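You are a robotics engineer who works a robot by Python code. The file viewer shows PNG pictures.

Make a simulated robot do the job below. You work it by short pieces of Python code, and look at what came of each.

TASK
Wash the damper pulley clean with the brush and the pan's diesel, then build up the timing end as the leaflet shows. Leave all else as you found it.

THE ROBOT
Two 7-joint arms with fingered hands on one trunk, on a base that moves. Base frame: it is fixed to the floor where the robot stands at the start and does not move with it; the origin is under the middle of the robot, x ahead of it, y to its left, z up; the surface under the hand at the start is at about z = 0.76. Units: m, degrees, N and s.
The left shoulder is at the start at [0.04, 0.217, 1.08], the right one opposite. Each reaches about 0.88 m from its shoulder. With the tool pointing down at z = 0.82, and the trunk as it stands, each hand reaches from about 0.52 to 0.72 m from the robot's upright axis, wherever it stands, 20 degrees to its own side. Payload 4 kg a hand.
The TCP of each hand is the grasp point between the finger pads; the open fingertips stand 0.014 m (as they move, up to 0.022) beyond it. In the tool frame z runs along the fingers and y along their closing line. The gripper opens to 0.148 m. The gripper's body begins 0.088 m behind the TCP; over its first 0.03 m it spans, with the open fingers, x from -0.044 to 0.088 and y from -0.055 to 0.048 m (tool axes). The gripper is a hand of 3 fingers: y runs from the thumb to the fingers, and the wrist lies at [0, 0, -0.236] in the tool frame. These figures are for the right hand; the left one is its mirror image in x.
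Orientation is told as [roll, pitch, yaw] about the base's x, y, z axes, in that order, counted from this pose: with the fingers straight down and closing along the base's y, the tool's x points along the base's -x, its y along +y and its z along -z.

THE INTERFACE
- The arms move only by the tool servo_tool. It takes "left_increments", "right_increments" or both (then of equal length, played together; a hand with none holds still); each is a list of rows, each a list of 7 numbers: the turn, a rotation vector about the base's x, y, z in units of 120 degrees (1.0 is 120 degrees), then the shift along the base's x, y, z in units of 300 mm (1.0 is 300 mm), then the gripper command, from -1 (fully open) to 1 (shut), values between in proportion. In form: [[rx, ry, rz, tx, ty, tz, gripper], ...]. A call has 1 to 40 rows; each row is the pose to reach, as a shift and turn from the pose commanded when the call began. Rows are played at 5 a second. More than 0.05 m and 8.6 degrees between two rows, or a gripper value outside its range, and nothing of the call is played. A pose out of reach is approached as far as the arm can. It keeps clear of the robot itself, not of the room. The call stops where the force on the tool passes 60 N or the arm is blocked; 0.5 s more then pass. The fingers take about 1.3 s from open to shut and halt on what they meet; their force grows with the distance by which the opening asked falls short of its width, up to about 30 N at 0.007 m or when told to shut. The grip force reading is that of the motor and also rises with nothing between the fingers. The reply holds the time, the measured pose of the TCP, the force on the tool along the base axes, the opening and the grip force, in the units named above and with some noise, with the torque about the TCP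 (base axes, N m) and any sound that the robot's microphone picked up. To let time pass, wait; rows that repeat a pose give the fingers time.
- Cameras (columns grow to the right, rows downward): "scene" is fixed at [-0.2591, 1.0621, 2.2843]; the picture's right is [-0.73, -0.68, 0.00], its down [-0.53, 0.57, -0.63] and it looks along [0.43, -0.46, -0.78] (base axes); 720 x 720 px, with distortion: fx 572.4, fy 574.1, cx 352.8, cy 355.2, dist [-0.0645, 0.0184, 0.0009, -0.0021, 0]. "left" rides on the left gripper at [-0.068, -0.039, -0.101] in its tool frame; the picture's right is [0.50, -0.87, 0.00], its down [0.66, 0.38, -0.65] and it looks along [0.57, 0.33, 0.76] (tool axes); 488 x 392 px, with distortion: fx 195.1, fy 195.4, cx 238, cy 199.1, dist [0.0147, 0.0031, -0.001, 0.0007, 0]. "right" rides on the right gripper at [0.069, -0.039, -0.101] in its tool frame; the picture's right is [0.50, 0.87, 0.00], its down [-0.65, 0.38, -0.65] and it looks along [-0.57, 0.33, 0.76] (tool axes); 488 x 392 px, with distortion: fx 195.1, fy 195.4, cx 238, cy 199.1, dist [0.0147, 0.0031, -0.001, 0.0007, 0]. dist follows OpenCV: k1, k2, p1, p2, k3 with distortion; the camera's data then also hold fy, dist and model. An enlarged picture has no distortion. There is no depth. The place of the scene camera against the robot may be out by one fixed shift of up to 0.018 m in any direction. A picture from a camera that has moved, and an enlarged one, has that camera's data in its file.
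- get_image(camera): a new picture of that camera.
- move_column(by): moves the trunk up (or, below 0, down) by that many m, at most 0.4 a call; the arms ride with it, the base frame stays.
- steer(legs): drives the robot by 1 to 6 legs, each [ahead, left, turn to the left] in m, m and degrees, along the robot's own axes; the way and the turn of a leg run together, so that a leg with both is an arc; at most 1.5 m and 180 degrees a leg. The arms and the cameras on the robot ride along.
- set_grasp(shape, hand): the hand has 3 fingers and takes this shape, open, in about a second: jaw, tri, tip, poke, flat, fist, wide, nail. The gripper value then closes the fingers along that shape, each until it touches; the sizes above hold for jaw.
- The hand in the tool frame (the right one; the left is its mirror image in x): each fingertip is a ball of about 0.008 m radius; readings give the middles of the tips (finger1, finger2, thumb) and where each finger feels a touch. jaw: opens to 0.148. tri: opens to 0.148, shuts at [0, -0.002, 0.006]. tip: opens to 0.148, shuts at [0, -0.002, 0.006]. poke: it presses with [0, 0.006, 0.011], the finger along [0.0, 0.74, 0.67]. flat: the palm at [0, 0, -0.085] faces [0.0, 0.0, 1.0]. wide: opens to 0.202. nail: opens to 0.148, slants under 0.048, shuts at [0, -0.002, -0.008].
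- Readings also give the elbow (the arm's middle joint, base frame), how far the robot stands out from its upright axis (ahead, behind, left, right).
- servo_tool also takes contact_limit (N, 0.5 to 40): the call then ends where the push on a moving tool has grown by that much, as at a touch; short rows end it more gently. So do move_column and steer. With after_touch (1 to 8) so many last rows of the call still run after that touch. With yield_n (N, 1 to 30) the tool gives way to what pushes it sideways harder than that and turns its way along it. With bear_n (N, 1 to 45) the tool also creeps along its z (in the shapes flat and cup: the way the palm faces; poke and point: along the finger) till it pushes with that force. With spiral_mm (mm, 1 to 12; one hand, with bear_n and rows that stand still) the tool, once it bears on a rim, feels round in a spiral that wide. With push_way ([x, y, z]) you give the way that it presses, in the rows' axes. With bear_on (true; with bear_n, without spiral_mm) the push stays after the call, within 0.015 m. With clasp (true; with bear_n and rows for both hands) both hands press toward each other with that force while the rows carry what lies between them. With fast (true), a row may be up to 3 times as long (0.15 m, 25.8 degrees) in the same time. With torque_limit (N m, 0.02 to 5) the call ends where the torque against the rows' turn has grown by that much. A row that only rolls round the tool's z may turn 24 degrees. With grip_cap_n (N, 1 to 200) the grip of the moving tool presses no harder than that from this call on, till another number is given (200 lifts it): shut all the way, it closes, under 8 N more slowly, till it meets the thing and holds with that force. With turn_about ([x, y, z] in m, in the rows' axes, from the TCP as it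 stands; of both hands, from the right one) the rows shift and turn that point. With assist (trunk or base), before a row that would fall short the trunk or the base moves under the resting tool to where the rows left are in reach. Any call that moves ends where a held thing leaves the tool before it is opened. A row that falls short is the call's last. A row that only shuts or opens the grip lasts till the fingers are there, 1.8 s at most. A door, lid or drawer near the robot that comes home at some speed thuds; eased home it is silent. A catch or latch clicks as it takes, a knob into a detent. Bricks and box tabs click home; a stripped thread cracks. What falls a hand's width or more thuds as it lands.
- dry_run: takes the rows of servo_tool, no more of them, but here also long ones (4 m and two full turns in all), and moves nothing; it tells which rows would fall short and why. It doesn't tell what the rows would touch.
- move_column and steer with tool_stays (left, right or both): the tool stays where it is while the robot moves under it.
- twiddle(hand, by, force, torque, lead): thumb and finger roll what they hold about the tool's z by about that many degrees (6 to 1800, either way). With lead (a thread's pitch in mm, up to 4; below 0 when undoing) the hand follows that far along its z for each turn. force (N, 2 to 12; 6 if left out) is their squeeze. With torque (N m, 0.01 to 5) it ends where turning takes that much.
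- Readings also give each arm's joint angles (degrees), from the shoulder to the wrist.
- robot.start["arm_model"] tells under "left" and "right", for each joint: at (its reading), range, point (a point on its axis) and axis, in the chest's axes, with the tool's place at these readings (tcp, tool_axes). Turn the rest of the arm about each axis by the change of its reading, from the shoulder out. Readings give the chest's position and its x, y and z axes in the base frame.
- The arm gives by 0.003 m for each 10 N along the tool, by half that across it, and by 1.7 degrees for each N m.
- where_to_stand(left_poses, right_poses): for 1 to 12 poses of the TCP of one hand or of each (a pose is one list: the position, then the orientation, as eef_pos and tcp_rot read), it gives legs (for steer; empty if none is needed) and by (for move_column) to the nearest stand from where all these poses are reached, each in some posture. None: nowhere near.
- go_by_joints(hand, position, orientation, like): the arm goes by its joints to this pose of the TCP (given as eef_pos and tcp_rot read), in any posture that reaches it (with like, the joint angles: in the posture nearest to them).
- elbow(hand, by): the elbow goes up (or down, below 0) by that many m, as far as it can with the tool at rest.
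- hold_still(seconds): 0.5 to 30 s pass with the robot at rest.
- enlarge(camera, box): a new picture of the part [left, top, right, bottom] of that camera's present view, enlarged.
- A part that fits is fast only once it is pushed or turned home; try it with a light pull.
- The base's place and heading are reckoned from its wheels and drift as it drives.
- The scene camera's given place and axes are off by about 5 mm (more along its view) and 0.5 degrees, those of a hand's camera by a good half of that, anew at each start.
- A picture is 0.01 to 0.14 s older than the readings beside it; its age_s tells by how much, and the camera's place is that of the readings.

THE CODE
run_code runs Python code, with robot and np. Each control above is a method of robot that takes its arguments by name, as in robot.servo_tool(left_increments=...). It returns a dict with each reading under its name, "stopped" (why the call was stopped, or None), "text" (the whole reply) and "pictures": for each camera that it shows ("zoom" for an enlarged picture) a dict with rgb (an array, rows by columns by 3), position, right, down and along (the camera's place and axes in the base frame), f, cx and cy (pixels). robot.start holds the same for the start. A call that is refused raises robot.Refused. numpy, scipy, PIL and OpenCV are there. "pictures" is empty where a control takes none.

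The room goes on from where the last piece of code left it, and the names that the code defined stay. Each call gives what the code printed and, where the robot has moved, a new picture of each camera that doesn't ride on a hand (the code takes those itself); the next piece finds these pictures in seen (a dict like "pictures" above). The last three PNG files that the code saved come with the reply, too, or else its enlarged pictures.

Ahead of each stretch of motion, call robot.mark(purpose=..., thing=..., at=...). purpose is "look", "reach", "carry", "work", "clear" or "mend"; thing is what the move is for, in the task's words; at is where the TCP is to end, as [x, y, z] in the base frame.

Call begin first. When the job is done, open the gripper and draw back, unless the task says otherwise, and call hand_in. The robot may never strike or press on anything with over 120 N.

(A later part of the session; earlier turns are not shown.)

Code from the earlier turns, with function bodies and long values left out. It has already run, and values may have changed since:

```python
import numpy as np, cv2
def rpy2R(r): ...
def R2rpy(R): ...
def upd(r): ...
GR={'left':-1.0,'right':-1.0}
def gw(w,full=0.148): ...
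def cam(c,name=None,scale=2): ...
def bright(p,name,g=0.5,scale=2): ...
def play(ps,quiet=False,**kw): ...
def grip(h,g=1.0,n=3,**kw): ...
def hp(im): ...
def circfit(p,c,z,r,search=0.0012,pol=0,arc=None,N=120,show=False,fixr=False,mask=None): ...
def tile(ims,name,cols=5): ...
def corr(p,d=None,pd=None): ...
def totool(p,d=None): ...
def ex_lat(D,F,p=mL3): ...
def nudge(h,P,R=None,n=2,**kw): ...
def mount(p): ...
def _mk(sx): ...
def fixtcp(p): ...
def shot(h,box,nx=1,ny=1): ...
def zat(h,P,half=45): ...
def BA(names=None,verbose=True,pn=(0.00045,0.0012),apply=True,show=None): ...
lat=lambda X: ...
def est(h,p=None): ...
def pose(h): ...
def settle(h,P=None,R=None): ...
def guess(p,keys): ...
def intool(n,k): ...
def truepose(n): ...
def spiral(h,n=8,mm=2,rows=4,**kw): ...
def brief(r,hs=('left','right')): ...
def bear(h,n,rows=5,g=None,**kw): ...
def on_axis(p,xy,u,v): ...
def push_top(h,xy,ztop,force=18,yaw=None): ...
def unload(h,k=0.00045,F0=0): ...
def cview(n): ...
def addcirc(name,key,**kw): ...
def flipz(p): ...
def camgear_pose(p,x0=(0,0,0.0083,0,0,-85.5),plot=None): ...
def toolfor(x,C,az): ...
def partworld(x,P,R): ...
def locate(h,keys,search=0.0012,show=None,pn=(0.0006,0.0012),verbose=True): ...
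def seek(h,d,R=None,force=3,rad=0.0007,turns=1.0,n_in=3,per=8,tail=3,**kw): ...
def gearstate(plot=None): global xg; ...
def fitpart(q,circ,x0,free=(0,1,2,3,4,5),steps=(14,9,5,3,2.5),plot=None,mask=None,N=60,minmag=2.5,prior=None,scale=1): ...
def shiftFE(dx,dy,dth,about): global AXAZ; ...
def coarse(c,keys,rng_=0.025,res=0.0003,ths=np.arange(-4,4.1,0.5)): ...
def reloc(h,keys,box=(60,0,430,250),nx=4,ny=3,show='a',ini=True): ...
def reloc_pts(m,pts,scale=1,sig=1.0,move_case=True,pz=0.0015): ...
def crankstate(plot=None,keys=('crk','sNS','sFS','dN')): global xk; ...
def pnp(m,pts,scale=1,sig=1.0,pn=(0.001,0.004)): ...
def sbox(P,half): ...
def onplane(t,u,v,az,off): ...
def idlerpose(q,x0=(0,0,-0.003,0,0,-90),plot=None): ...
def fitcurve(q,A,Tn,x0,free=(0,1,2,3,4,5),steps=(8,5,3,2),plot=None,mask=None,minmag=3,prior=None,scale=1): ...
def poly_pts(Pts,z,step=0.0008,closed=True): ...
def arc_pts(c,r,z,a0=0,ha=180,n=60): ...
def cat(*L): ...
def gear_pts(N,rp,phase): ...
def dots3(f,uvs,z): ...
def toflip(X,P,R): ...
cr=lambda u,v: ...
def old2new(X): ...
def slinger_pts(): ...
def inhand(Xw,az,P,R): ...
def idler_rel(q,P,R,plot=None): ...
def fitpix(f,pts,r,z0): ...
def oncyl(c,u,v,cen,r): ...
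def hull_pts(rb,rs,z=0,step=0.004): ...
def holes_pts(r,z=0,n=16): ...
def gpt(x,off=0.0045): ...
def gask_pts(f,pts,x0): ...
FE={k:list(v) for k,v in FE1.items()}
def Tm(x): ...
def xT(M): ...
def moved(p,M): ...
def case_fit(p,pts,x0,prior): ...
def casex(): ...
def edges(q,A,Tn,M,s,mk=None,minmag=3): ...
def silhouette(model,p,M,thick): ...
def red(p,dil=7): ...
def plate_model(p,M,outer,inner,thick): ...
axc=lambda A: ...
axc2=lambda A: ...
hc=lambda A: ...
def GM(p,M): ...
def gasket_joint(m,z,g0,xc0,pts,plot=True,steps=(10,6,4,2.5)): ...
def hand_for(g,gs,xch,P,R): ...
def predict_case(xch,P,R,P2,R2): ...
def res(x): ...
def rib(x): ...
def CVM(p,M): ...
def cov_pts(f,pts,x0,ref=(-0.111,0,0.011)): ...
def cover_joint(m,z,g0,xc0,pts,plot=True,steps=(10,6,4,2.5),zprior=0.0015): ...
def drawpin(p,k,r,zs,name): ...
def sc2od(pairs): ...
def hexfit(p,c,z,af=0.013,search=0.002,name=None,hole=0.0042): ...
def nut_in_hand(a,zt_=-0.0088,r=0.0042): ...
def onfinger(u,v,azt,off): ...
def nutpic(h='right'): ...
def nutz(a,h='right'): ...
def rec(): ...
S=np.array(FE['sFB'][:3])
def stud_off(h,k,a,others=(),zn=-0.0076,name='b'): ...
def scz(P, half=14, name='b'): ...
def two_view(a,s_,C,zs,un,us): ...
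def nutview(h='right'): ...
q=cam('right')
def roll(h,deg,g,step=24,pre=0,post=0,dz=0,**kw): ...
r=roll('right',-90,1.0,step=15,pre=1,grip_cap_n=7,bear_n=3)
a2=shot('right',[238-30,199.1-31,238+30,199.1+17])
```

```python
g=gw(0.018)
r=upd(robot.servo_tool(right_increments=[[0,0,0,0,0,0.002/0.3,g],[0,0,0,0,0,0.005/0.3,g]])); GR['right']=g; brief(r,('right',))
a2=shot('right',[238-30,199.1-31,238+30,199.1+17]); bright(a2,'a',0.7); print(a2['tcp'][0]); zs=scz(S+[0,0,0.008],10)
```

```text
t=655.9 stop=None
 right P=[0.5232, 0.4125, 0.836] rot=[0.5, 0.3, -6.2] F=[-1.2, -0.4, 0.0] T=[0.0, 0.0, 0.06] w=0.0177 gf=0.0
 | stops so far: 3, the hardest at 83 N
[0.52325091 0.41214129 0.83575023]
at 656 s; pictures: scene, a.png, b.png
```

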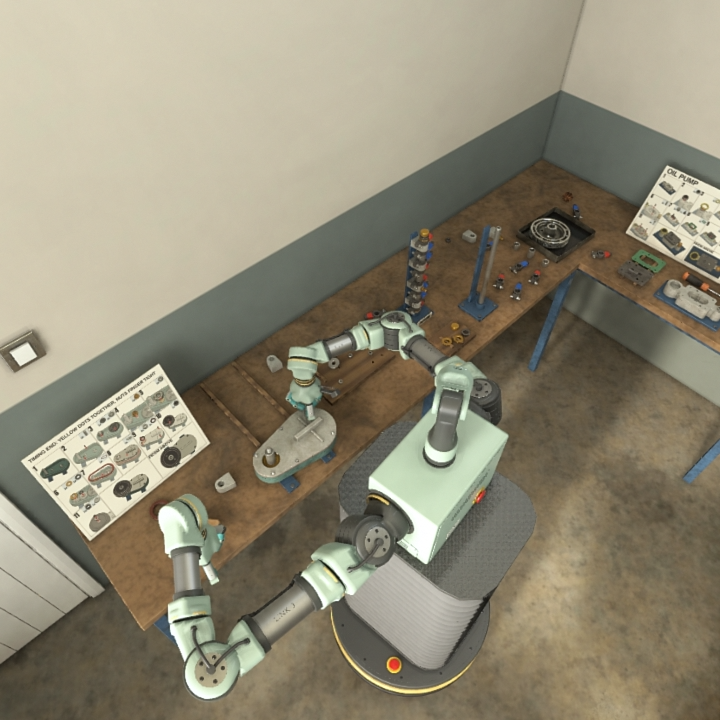

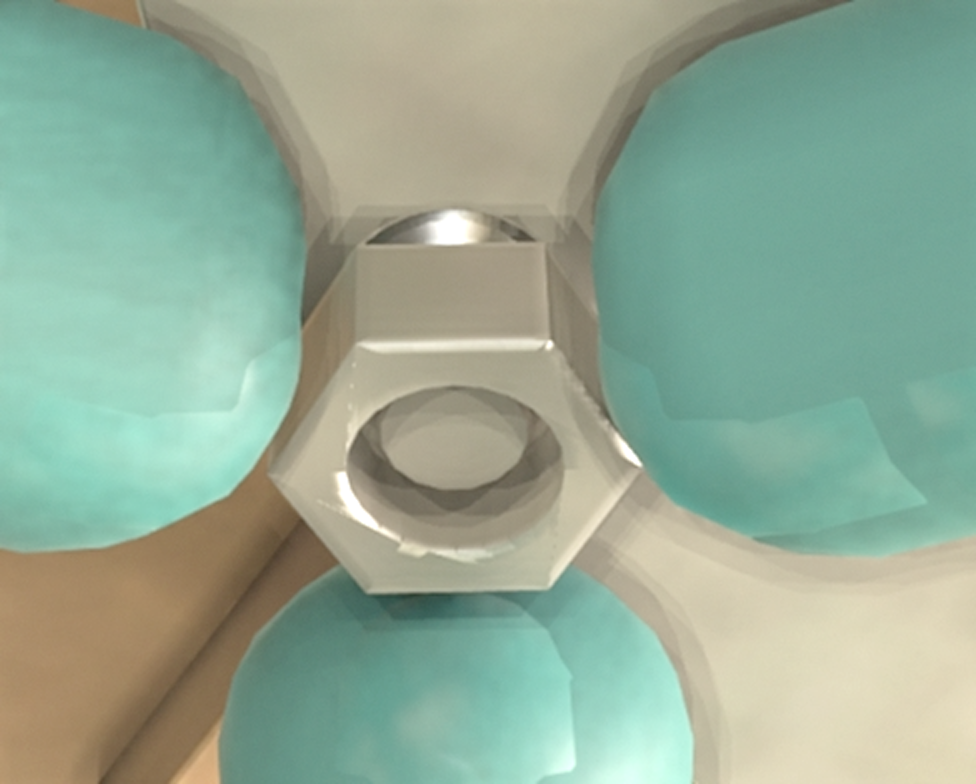

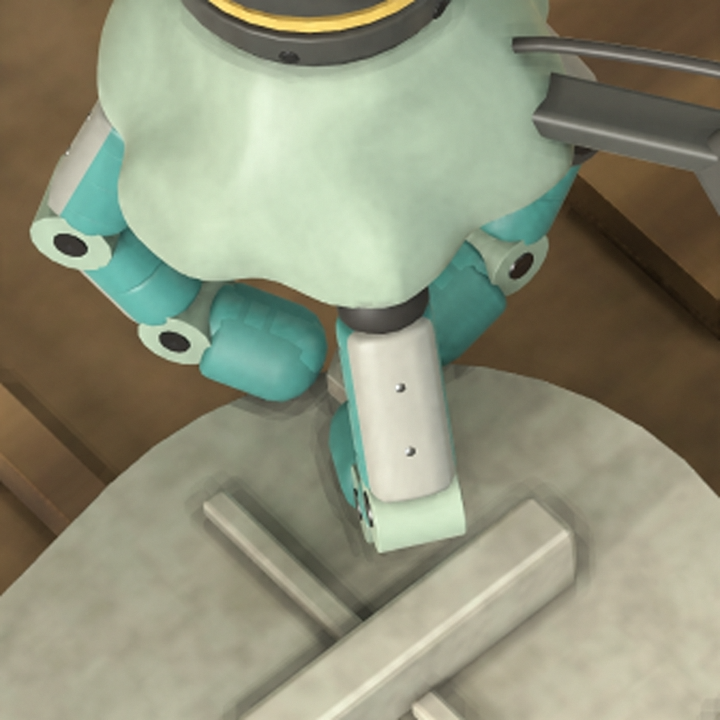

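```python
rows=[[0,0,300*k/13/120,0,0,0.005/0.3,g] for k in range(1,14)]
try: print(robot.dry_run(right_increments=rows)['text'])
except Exception as e: print('refused',e)
```

```text
every row is in reach
right fingertips at the last pose, as now bent (base frame): [[0.525, 0.428, 0.85], [0.536, 0.402, 0.85], [0.508, 0.405, 0.85]]
at 656 s; pictures: scene
```

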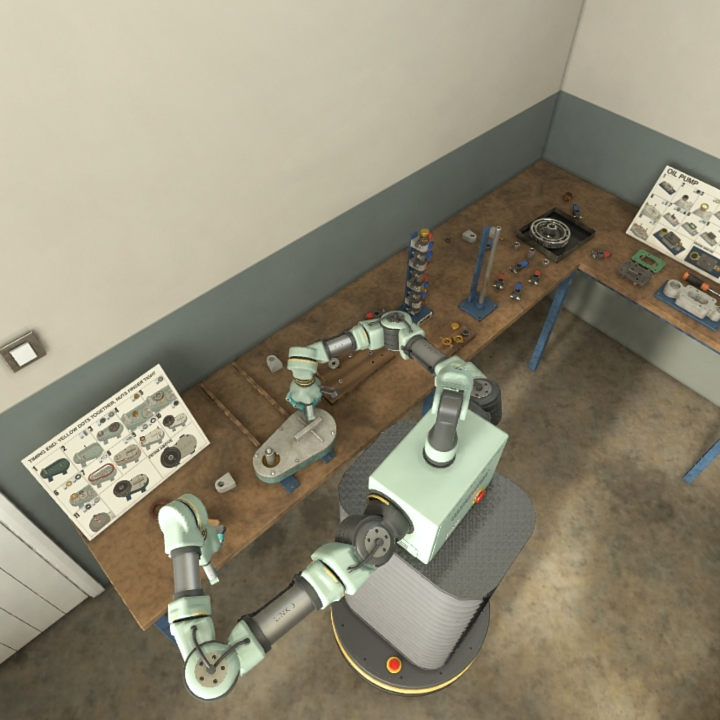

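```python
def rowsroll(h,deg,g,shift=(0,0,0),step=23.5):
    z=-pose(h)[1][:,2]; n=int(np.ceil(abs(deg)/step)); return [[*map(float,z*deg*k/n/120),*[float(s/0.3) for s in shift],g] for k in range(1,n+1)]
def call(h,rows,quiet=False,**kw):
    r=upd(robot.servo_tool(**{h+'_increments':rows},**kw)); GR[h]=rows[-1][6]
    if not quiet: brief(r,(h,))
    return r
def back(h,deg,up,down,w=0.019,dxy=(0,0),**kw):
    g=gw(w); s=np.r_[0,0,up]; rows=[[0,0,0,0,0,0,g]]*(GR[h]>g+0.05)+[[0,0,0,*map(float,s/0.3),g]]+rowsroll(h,deg,g,s)
    rows+=[rows[-1][:3]+[dxy[0]/0.3,dxy[1]/0.3,(up-down)/0.3,g]]
    return call(h,rows,**kw)
def fore(h,deg,cap=7,**kw):
    return call(h,[[0,0,0,0,0,0,1.0]]*2+rowsroll(h,-deg,1.0),grip_cap_n=cap,**kw)
def nutshot(h='right',name='a'):
    a=shot(h,[238-30,199.1-31,238+30,199.1+17]); bright(a,name,0.7); return a
r=back('right',300,0.005,0.005); print(r['right_joint angles']); a2=nutshot(name='a')
```

```text
t=659.4 stop=None
 right P=[0.5229, 0.4139, 0.8366] rot=[-0.3, 0.5, -66.1] F=[-0.2, 0.5, 0.0] T=[0.0, 0.03, 0.0] w=0.0195 gf=0.1
 | stops so far: 3, the hardest at 83 N
[98.7, 19.3, -118.1, 93.4, -103.3, 75.7, -156.3]
at 659 s; pictures: scene, a.png
```

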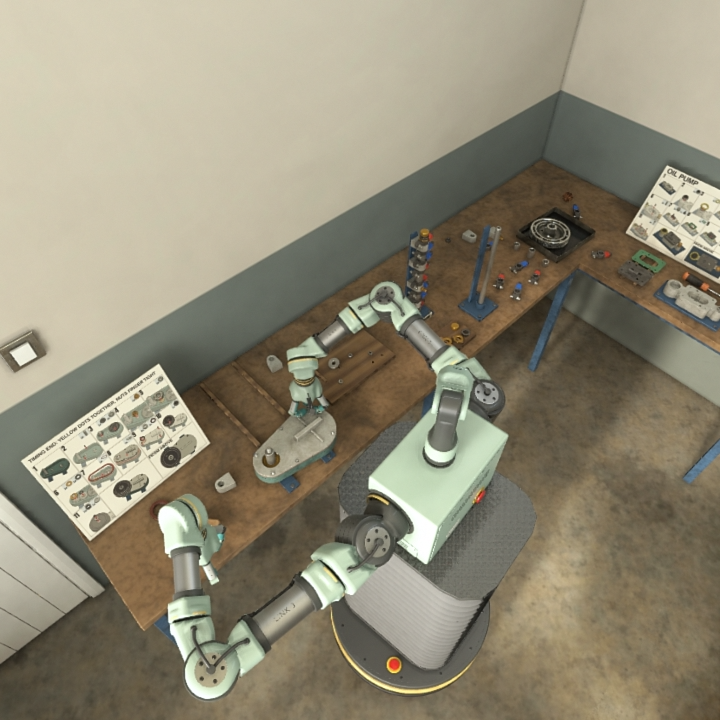

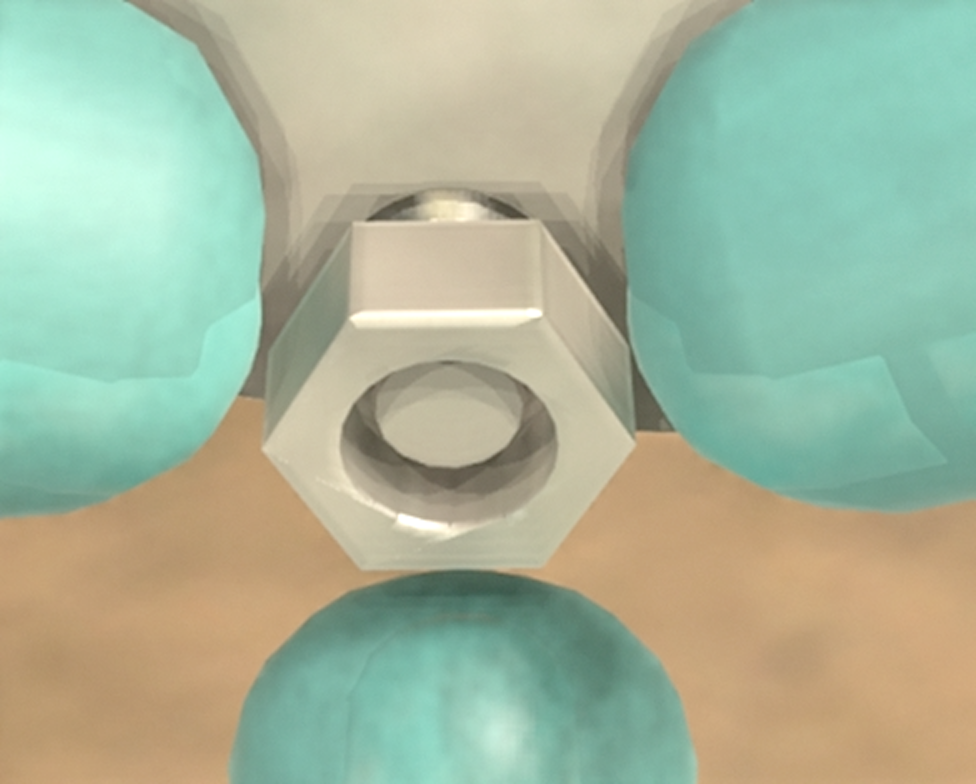

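```python
r=fore('right',300,torque_limit=0.2); print(r['right_joint angles'])
if not r['stopped']:
    r=back('right',300,0.0045,0.0055); a2=nutshot(name='a'); print(a2['tcp'][0])
else: a2=nutshot(name='a')
```

```text
t=663.7 stop=None
 right P=[0.5219, 0.4117, 0.8372] rot=[0.5, 0.3, -6.3] F=[-3.6, 2.1, 0.8] T=[-0.01, 0.0, 0.02] w=0.0095 gf=7.2
 | right_touch: [[0.0046, 0.005, -0.0048], [-0.0059, 0.0031, -0.0056], [0.0006, -0.0061, -0.0061]]
 | stops so far: 3, the hardest at 83 N
[76.0, 23.5, -83.0, 93.5, -138.7, 111.6, 127.7]
t=668.1 stop=None
 right P=[0.5234, 0.4118, 0.8348] rot=[0.1, 0.7, -66.0] F=[0.5, -0.1, 0.3] T=[0.02, -0.04, -0.02] w=0.0181 gf=0.0
 | stops so far: 3, the hardest at 83 N
[0.5234255  0.41198914 0.83439401]
at 668 s; pictures: scene, a.png
```

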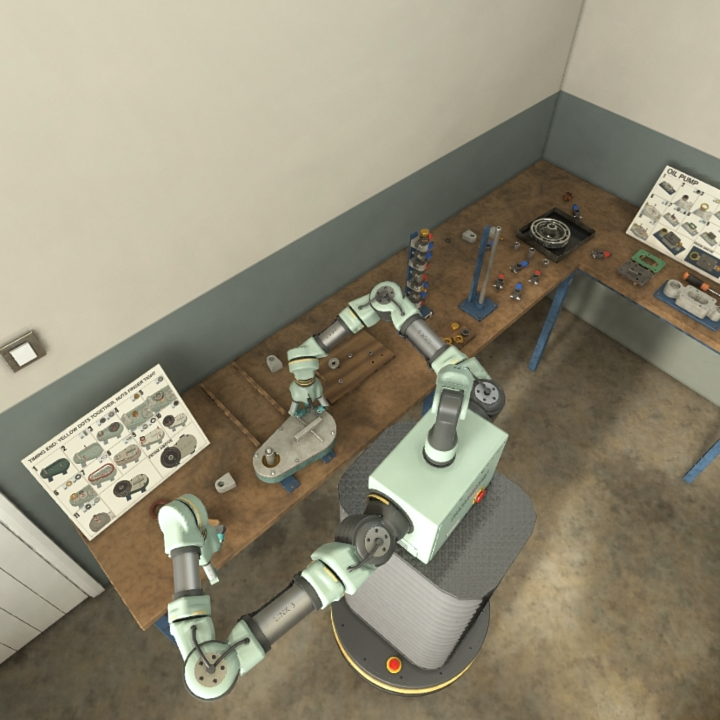

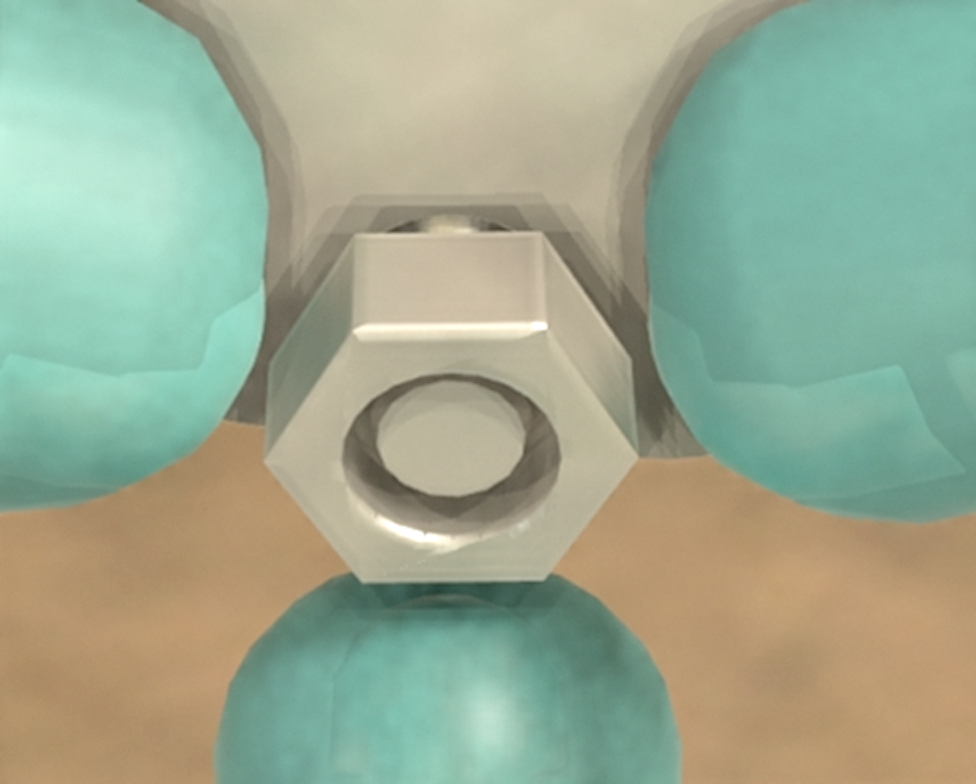

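```python
ims=[]
for i in range(3):
    r=fore('right',300,cap=8 if i<2 else 12,torque_limit=0.15)
    if r['stopped']: break
    z=0.5*(pose('right')[0][2]+est('right')[0][2])
    r=back('right',300,0.841-z,0.841-0.8345); a2=nutshot(name='a'); ims.append(np.asarray(a2['rgb']))
a2=nutshot(name='a'); ims.append(np.asarray(a2['rgb'])); tile(ims,'b',2)
```

```text
t=672.5 stop=None
 right P=[0.523, 0.4117, 0.8343] rot=[0.5, 0.3, -6.3] F=[1.4, 0.9, 1.0] T=[0.0, 0.02, 0.02] w=0.0092 gf=5.7
 | right_touch: [[0.005, 0.0037, -0.0071], [-0.0059, 0.0022, -0.0076], [0.0001, -0.0063, -0.0078]]
 | stops so far: 3, the hardest at 83 N
t=676.9 stop=None
 right P=[0.5223, 0.4122, 0.8353] rot=[0.1, 0.5, -65.9] F=[-0.3, -0.5, 0.3] T=[-0.03, -0.03, 0.0] w=0.0176 gf=0.1
 | stops so far: 3, the hardest at 83 N
t=681.2 stop=None
 right P=[0.5238, 0.4118, 0.8368] rot=[0.2, 0.5, -6.5] F=[-2.8, 2.5, 1.3] T=[-0.02, -0.02, -0.03] w=0.0089 gf=8.3
 | right_touch: [[0.0067, 0.0043, -0.0036], [-0.0061, 0.0021, -0.0046], [0.0015, -0.0056, -0.0032]]
 | stops so far: 3, the hardest at 83 N
t=685.5 stop=None
 right P=[0.5228, 0.4136, 0.8337] rot=[0.0, 0.1, -66.0] F=[0.1, 0.6, -0.2] T=[0.0, -0.04, 0.01] w=0.0184 gf=0.2
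 | stops so far: 3, the hardest at 83 N
t=689.3 stop=None
 right P=[0.5253, 0.4109, 0.8313] rot=[0.5, 0.3, -6.2] F=[0.6, -1.8, 0.1] T=[0.6, 0.1, 0.02] w=0.0076 gf=5.2
 | stops so far: 3, the hardest at 83 N
t=694.1 stop=None
 right P=[0.5233, 0.4114, 0.8359] rot=[-0.7, 0.5, -66.0] F=[0.1, 0.5, 0.0] T=[-0.02, -0.01, 0.02] w=0.0199 gf=0.0
 | stops so far: 3, the hardest at 83 N
at 694 s; pictures: scene, a.png, b.png
```

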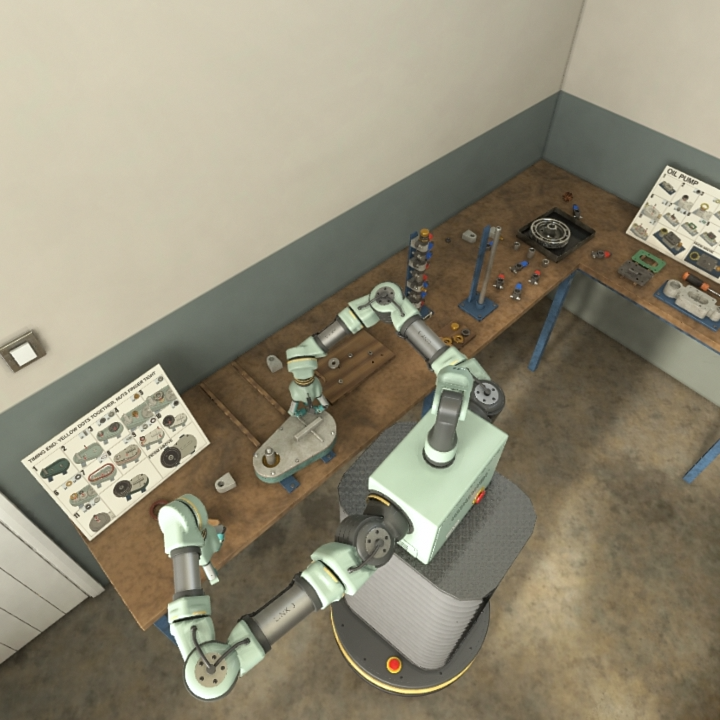

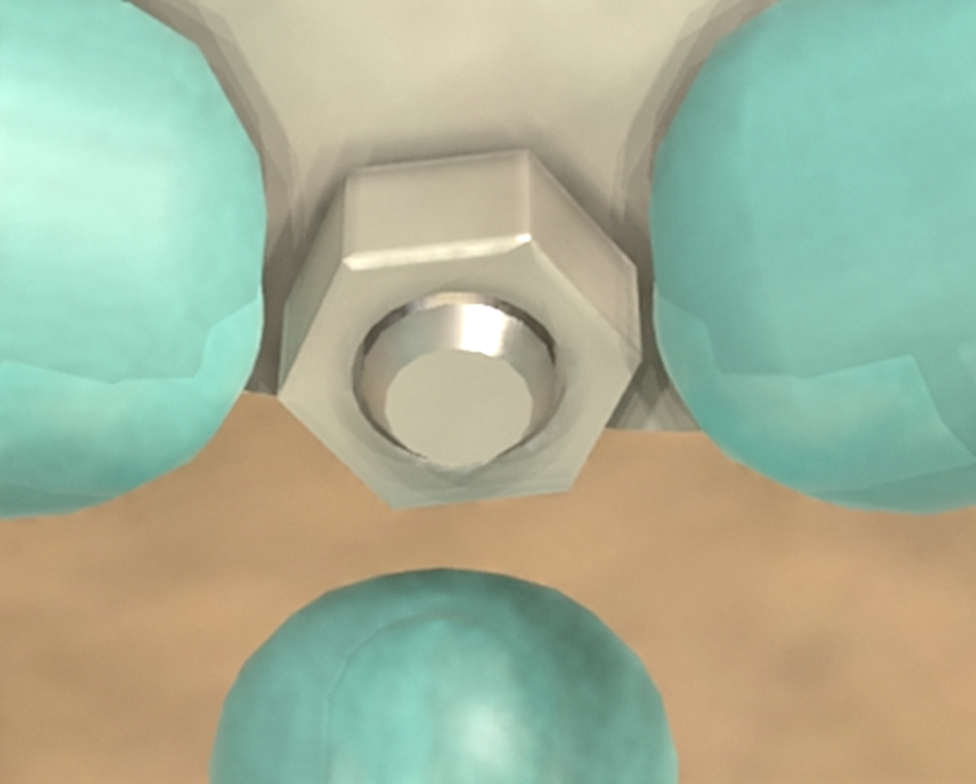

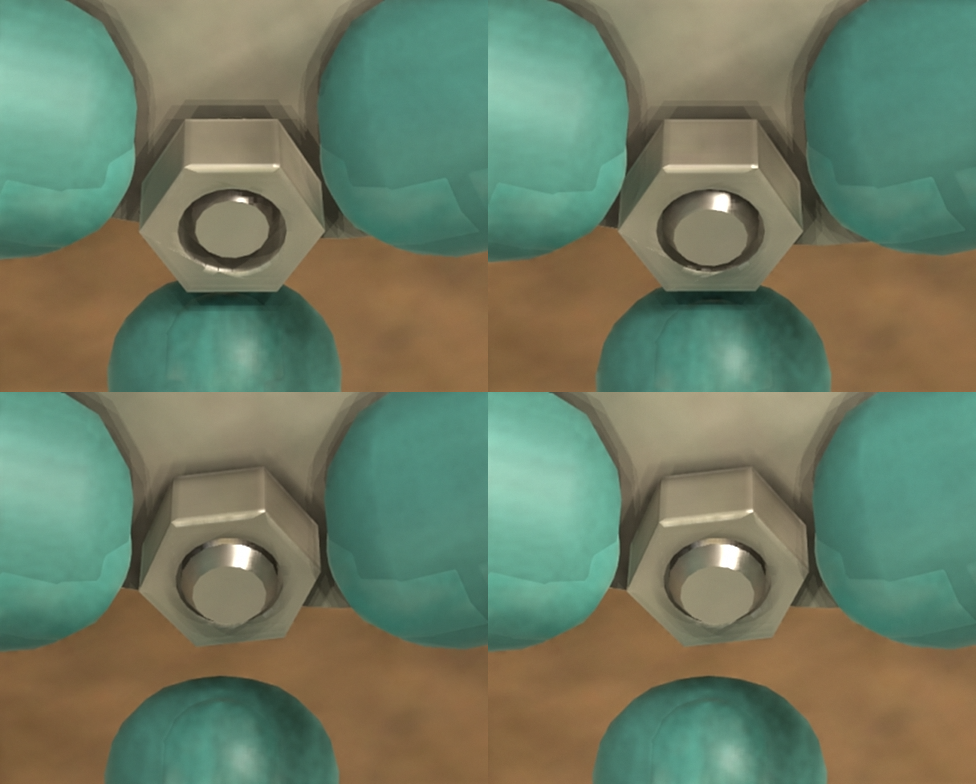

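```python
P,R=a2['tcp']; settle('right',P,R); g=gw(0.018)
r=play({'right':[(P+[0,0,-0.002],rpy2R([0,0,-59]),g)]*2})
a2=nutshot(name='a')
r=call('right',[[0,0,0,0,0,0,1.0]]*2+rowsroll('right',-48,1.0,step=6),grip_cap_n=14,torque_limit=0.2); print(r['right_fingertips'])
a3=nutshot(name='b')
```

```text
t=694.9 stop=None
 right P=[0.524, 0.4101, 0.8326] rot=[0.4, 0.1, -58.9] F=[-0.4, 0.3, 0.6] T=[0.03, 0.06, 0.0] w=0.0194 gf=0.1
 | stops so far: 3, the hardest at 83 N
t=697.6 stop=None
 right P=[0.5229, 0.4129, 0.8358] rot=[0.3, 0.1, -107.2] F=[-0.4, -3.5, 1.0] T=[0.01, 0.0, 0.02] w=0.0085 gf=14.1
 | right_touch: [[0.006, 0.0033, -0.0018], [-0.0051, 0.0026, -0.0022], [-0.0008, -0.0067, -0.0025]]
 | stops so far: 3, the hardest at 83 N
[[0.0099, 0.0068, -0.009], [-0.0098, 0.0051, -0.0087], [0.0003, -0.012, -0.0088]]
at 698 s; pictures: scene, a.png, b.png
```

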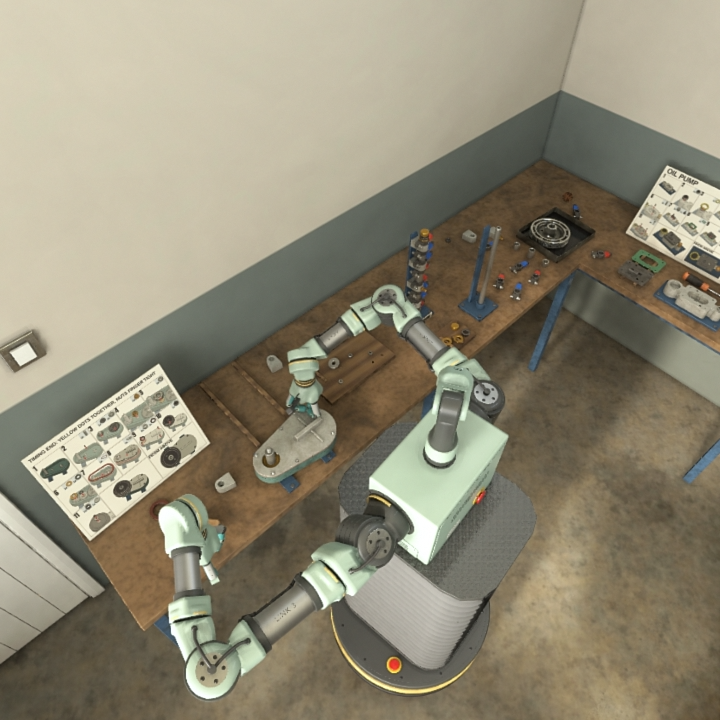

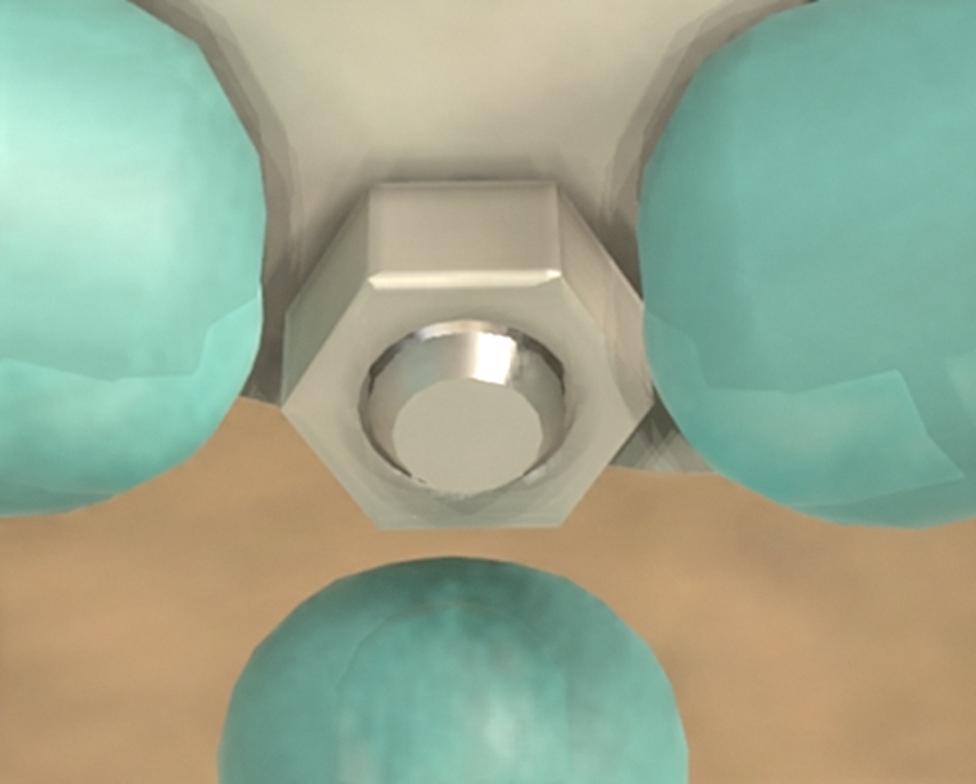

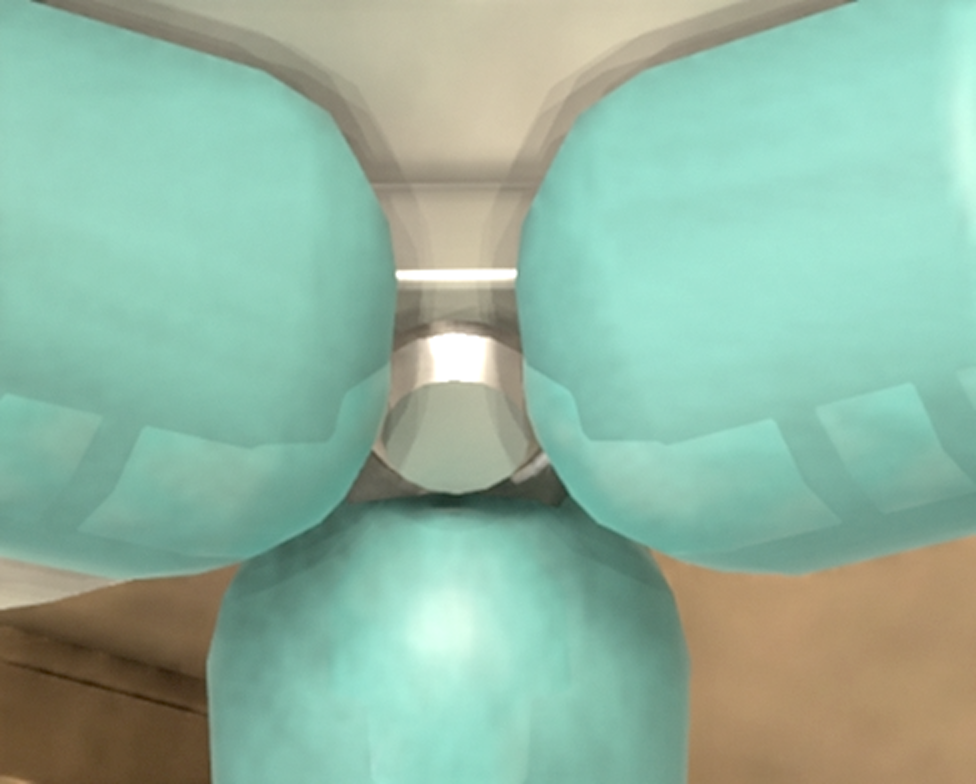

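```python
r=call('right',rowsroll('right',-250,1.0,step=12.5),torque_limit=0.12); print(r['right_fingertips'])
a3=nutshot(name='b')
```

```text
t=702.2 stop=None
 right P=[0.5241, 0.4138, 0.841] rot=[-0.2, -0.6, 2.6] F=[0.7, 1.5, 9.2] T=[-0.02, 0.01, -0.01] w=0.0000 gf=14.4
 | stops so far: 3, the hardest at 83 N
[[0.0056, 0.0033, -0.0099], [-0.0049, 0.0049, -0.0093], [0.0, -0.0053, -0.0099]]
at 702 s; pictures: scene, b.png
```

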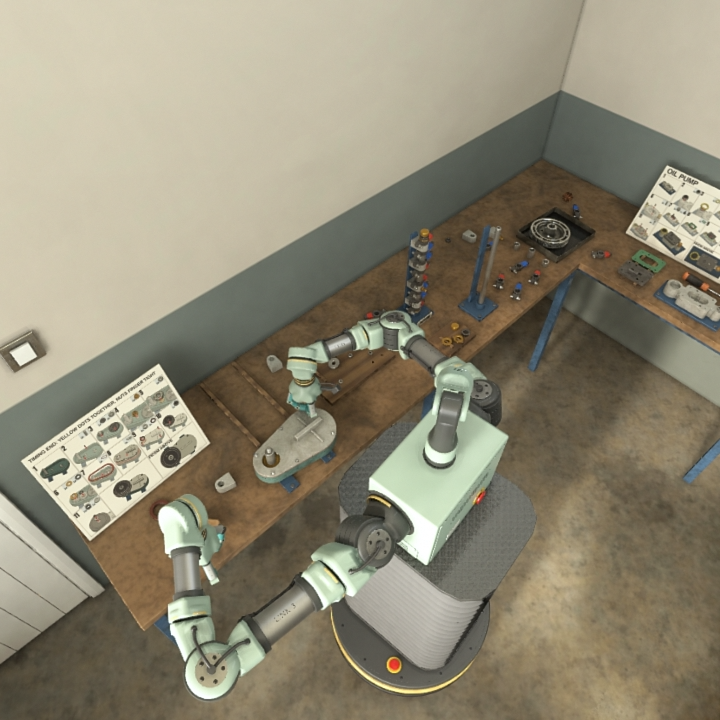

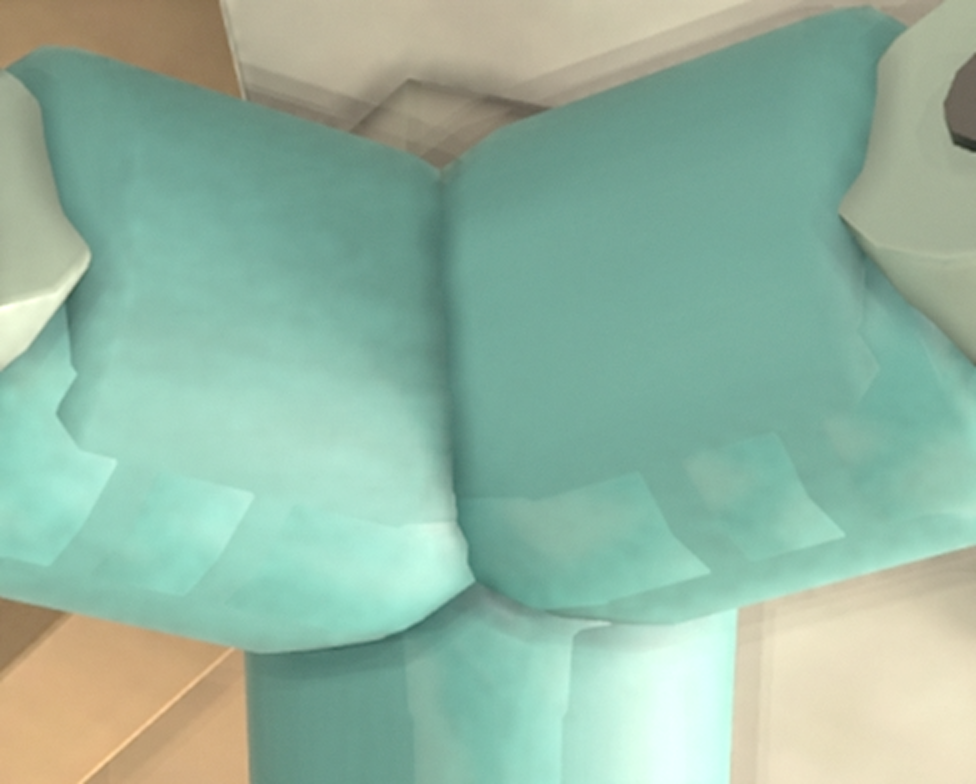

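```python
g=gw(0.019)
r=call('right',[[0,0,0,0,0,0,g],[0,0,-11/120,0,0,0,g]])
a3=nutshot(name='b'); print(a3['tcp'][0])
def nutmeas(a,k,name=None):
    """height of the nut's top under the stud's top, and the azimuth of its flats"""
    c=corr(a); S=np.array(FE[k][:3]); best=None
    for dx in (-0.002,0,0.002):
        for dy in (-0.002,0,0.002):
            try: s_,r_,q_=circfit(c,S+[dx,dy,0],S[2],0.003,0.0010)
            except Exception: continue
            if abs(r_-0.00296)<0.00015 and (best is None or q_>best[2]): best=(s_,r_,q_)
    s_=best[0]; hc,az,v=hexfit(c,s_,S[2]-0.002,af=0.013*best[1]/0.003,search=0.0015,name=name,hole=0.0042*best[1]/0.003)
    o=np.array(c['position']); d=hc-o; t=((s_-o)[:2]@d[:2])/(d[:2]@d[:2]); z=(o+t*d)[2]
    print('stud',s_.round(4),'r %.5f'%best[1],best[2],'stands out %.2f mm'%((S[2]-z)*1e3),'flats %.1f'%az,'hand yaw',round(R2rpy(a['tcp'][1])[2],1)); return s_,S[2]-z,az
nutmeas(a3,'sFB','hx'); nutmeas(a2,'sFB')
```

```text
t=704.2 stop=None
 right P=[0.5245, 0.4136, 0.8342] rot=[-0.3, -0.2, -8.1] F=[0.6, 0.3, 0.4] T=[0.0, -0.03, 0.0] w=0.0181 gf=0.1
 | stops so far: 3, the hardest at 83 N
[0.52491261 0.41230881 0.83398802]
stud [0.5224 0.4113 0.8436] r 0.00292 0.83 stands out 1.69 mm flats 18.5 hand yaw -8.1
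stud [0.5205 0.4126 0.8436] r 0.00294 0.92 stands out 1.44 mm flats 32.4 hand yaw -58.9
at 704 s; pictures: scene, b.png, hx.png
```

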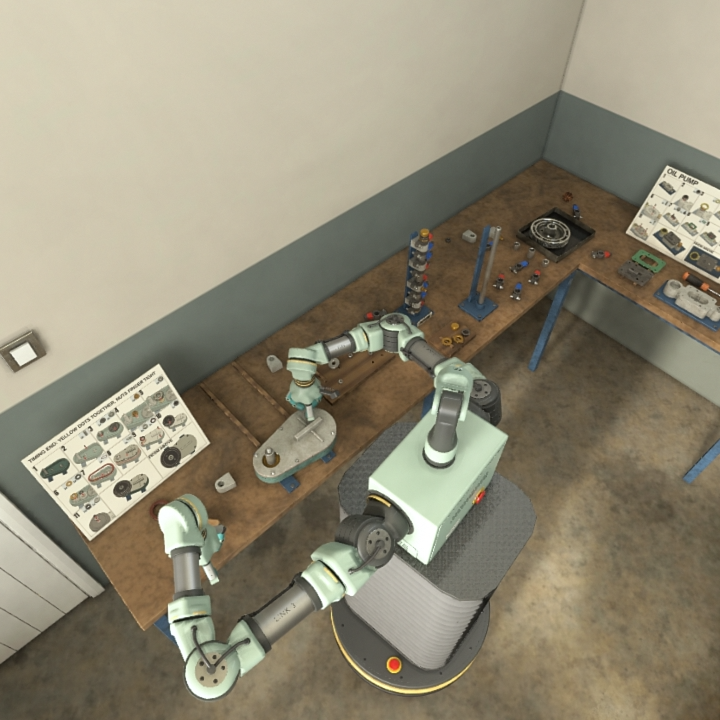

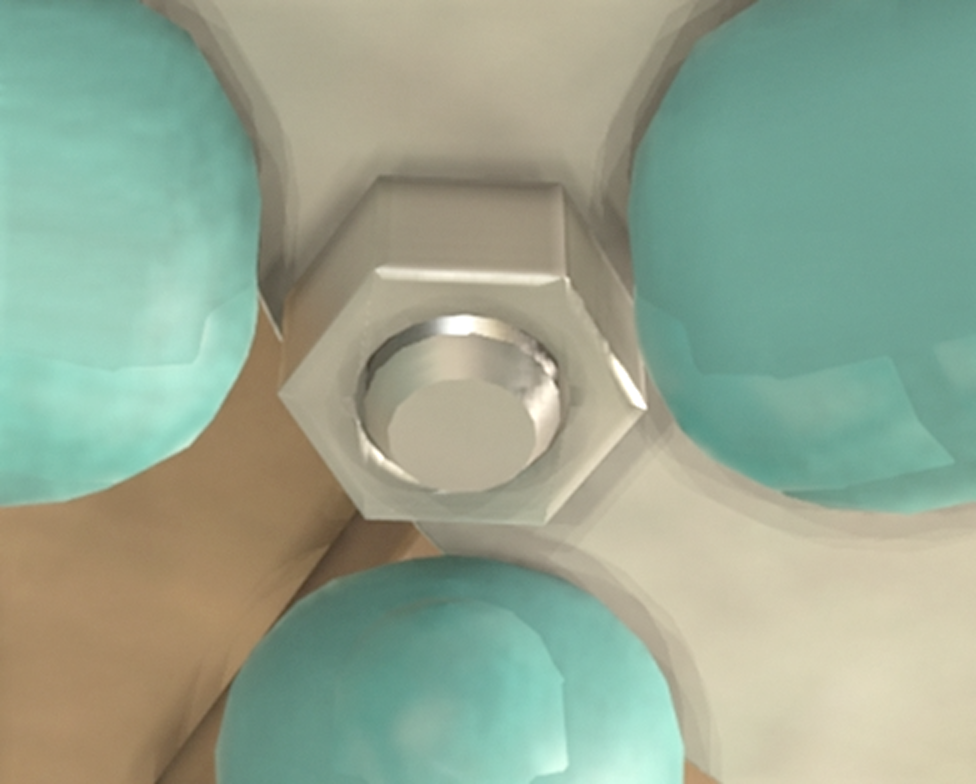

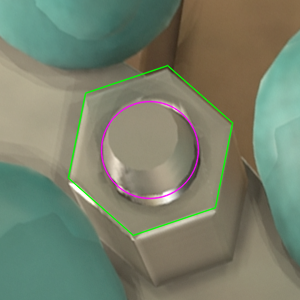

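```python
r=bear('right',3,3)
r=call('right',[[0,0,0,0,0,0,1.0]]*2+rowsroll('right',-24,1.0,step=6),grip_cap_n=12,bear_n=3); print(r['right_fingertips'])
a4=nutshot(name='b')
```

```text
t=705.0 stop=None
 right P=[0.5246, 0.4122, 0.8331] rot=[-0.4, -0.2, -8.1] F=[-0.5, -0.3, 2.1] T=[-0.01, 0.01, 0.01] w=0.0186 gf=0.0
 | right_mean force: [-0.42, -0.18, 0.57]
 | right_touch: [-, [-0.0095, 0.0064, -0.0006], [0.0026, -0.0115, 0.0004]]
 | stops so far: 3, the hardest at 83 N
t=706.9 stop=None
 right P=[0.5227, 0.4122, 0.8381] rot=[-0.3, -0.3, -32.2] F=[-2.7, -3.7, 8.1] T=[0.04, 0.03, -0.02] w=0.0042 gf=11.9
 | right_touch: [-, -, [0.001, -0.0036, -0.005]]
 | stops so far: 3, the hardest at 83 N
[[0.0069, 0.0029, -0.0104], [-0.0032, 0.0029, -0.0121], [-0.0008, -0.0083, -0.0098]]
at 707 s; pictures: scene, b.png
```

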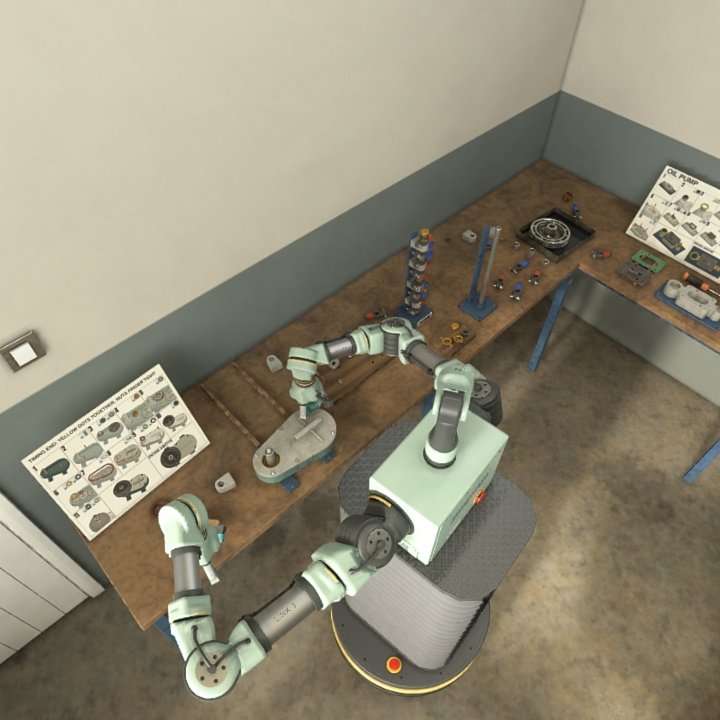

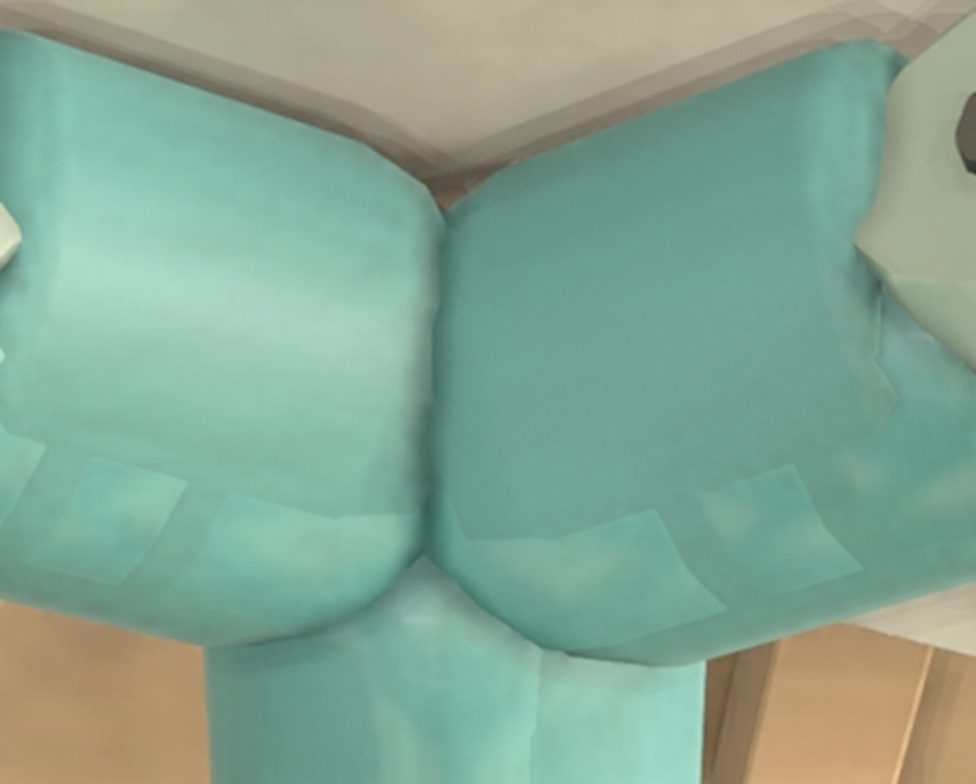

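```python
g=gw(0.019)
r=call('right',[[0,0,0,0,0,0,g],[0,0,0,0,0,0,g]])
a3=nutshot(name='a'); s_,so,az=nutmeas(a3,'sFB'); print(a3['tcp'][0])
```

```text
t=708.9 stop=None
 right P=[0.5225, 0.4123, 0.8383] rot=[-0.4, -0.3, -32.2] F=[0.5, -0.2, 0.3] T=[0.02, -0.02, 0.02] w=0.0185 gf=0.0
 | right_mean force: [-0.21, -0.54, 1.45]
 | stops so far: 3, the hardest at 83 N
stud [0.5224 0.4117 0.8436] r 0.00298 0.83 stands out 2.39 mm flats 10.4 hand yaw -32.0
[0.52202504 0.41177928 0.83843757]
at 709 s; pictures: scene, a.png
```

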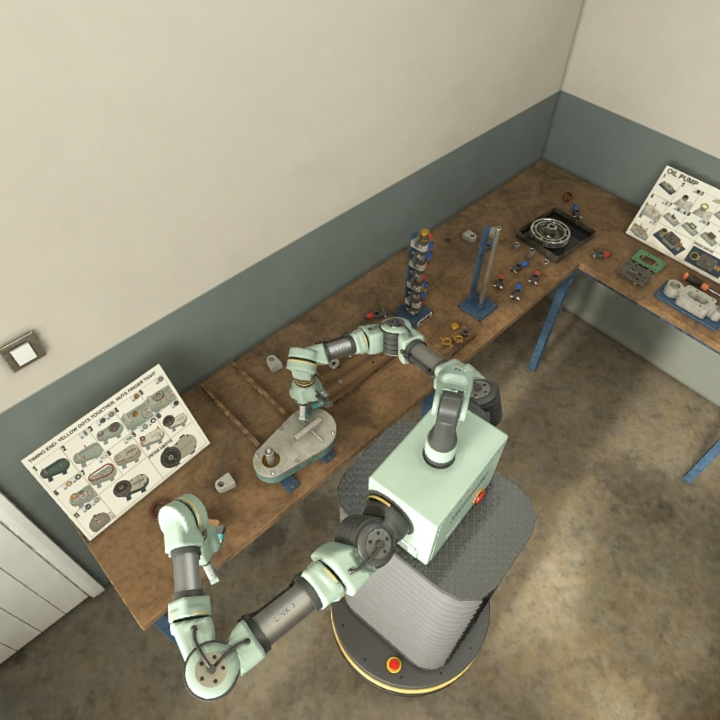

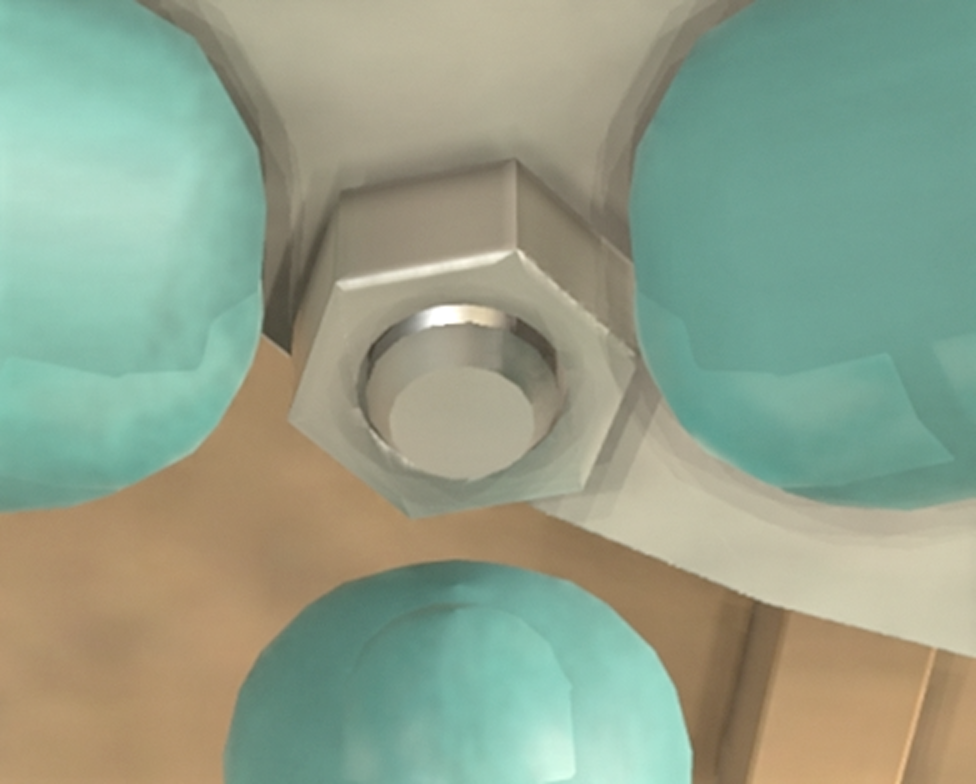

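```python
r=back('right',72.4,0.004,0.0045)
r=bear('right',3,3); a3=nutshot(name='a')
r=call('right',[[0,0,0,0,0,0,1.0]]*2+rowsroll('right',-45,1.0,step=7.5),grip_cap_n=6); print(r['right_fingertips'])
a4=nutshot(name='b')
```

```text
t=710.6 stop=None
 right P=[0.5238, 0.4117, 0.8335] rot=[-0.2, 0.1, 40.1] F=[0.5, -1.1, -0.5] T=[0.02, 0.01, 0.0] w=0.0185 gf=0.0
 | stops so far: 3, the hardest at 83 N
t=711.4 stop=None
 right P=[0.5229, 0.4127, 0.8319] rot=[-0.2, 0.0, 40.0] F=[-0.2, 0.5, 1.8] T=[-0.02, 0.03, 0.0] w=0.0186 gf=0.0
 | right_mean force: [0.23, 0.23, 1.42]
 | stops so far: 3, the hardest at 83 N
t=714.0 stop=None
 right P=[0.5243, 0.412, 0.835] rot=[0.1, -0.1, -4.7] F=[0.2, -0.5, 8.0] T=[-0.04, 0.0, -0.05] w=0.0103 gf=5.8
 | stops so far: 3, the hardest at 83 N
[[0.0103, 0.0059, -0.009], [-0.01, 0.005, -0.0093], [-0.0004, -0.0122, -0.0096]]
at 714 s; pictures: scene, a.png, b.png
```

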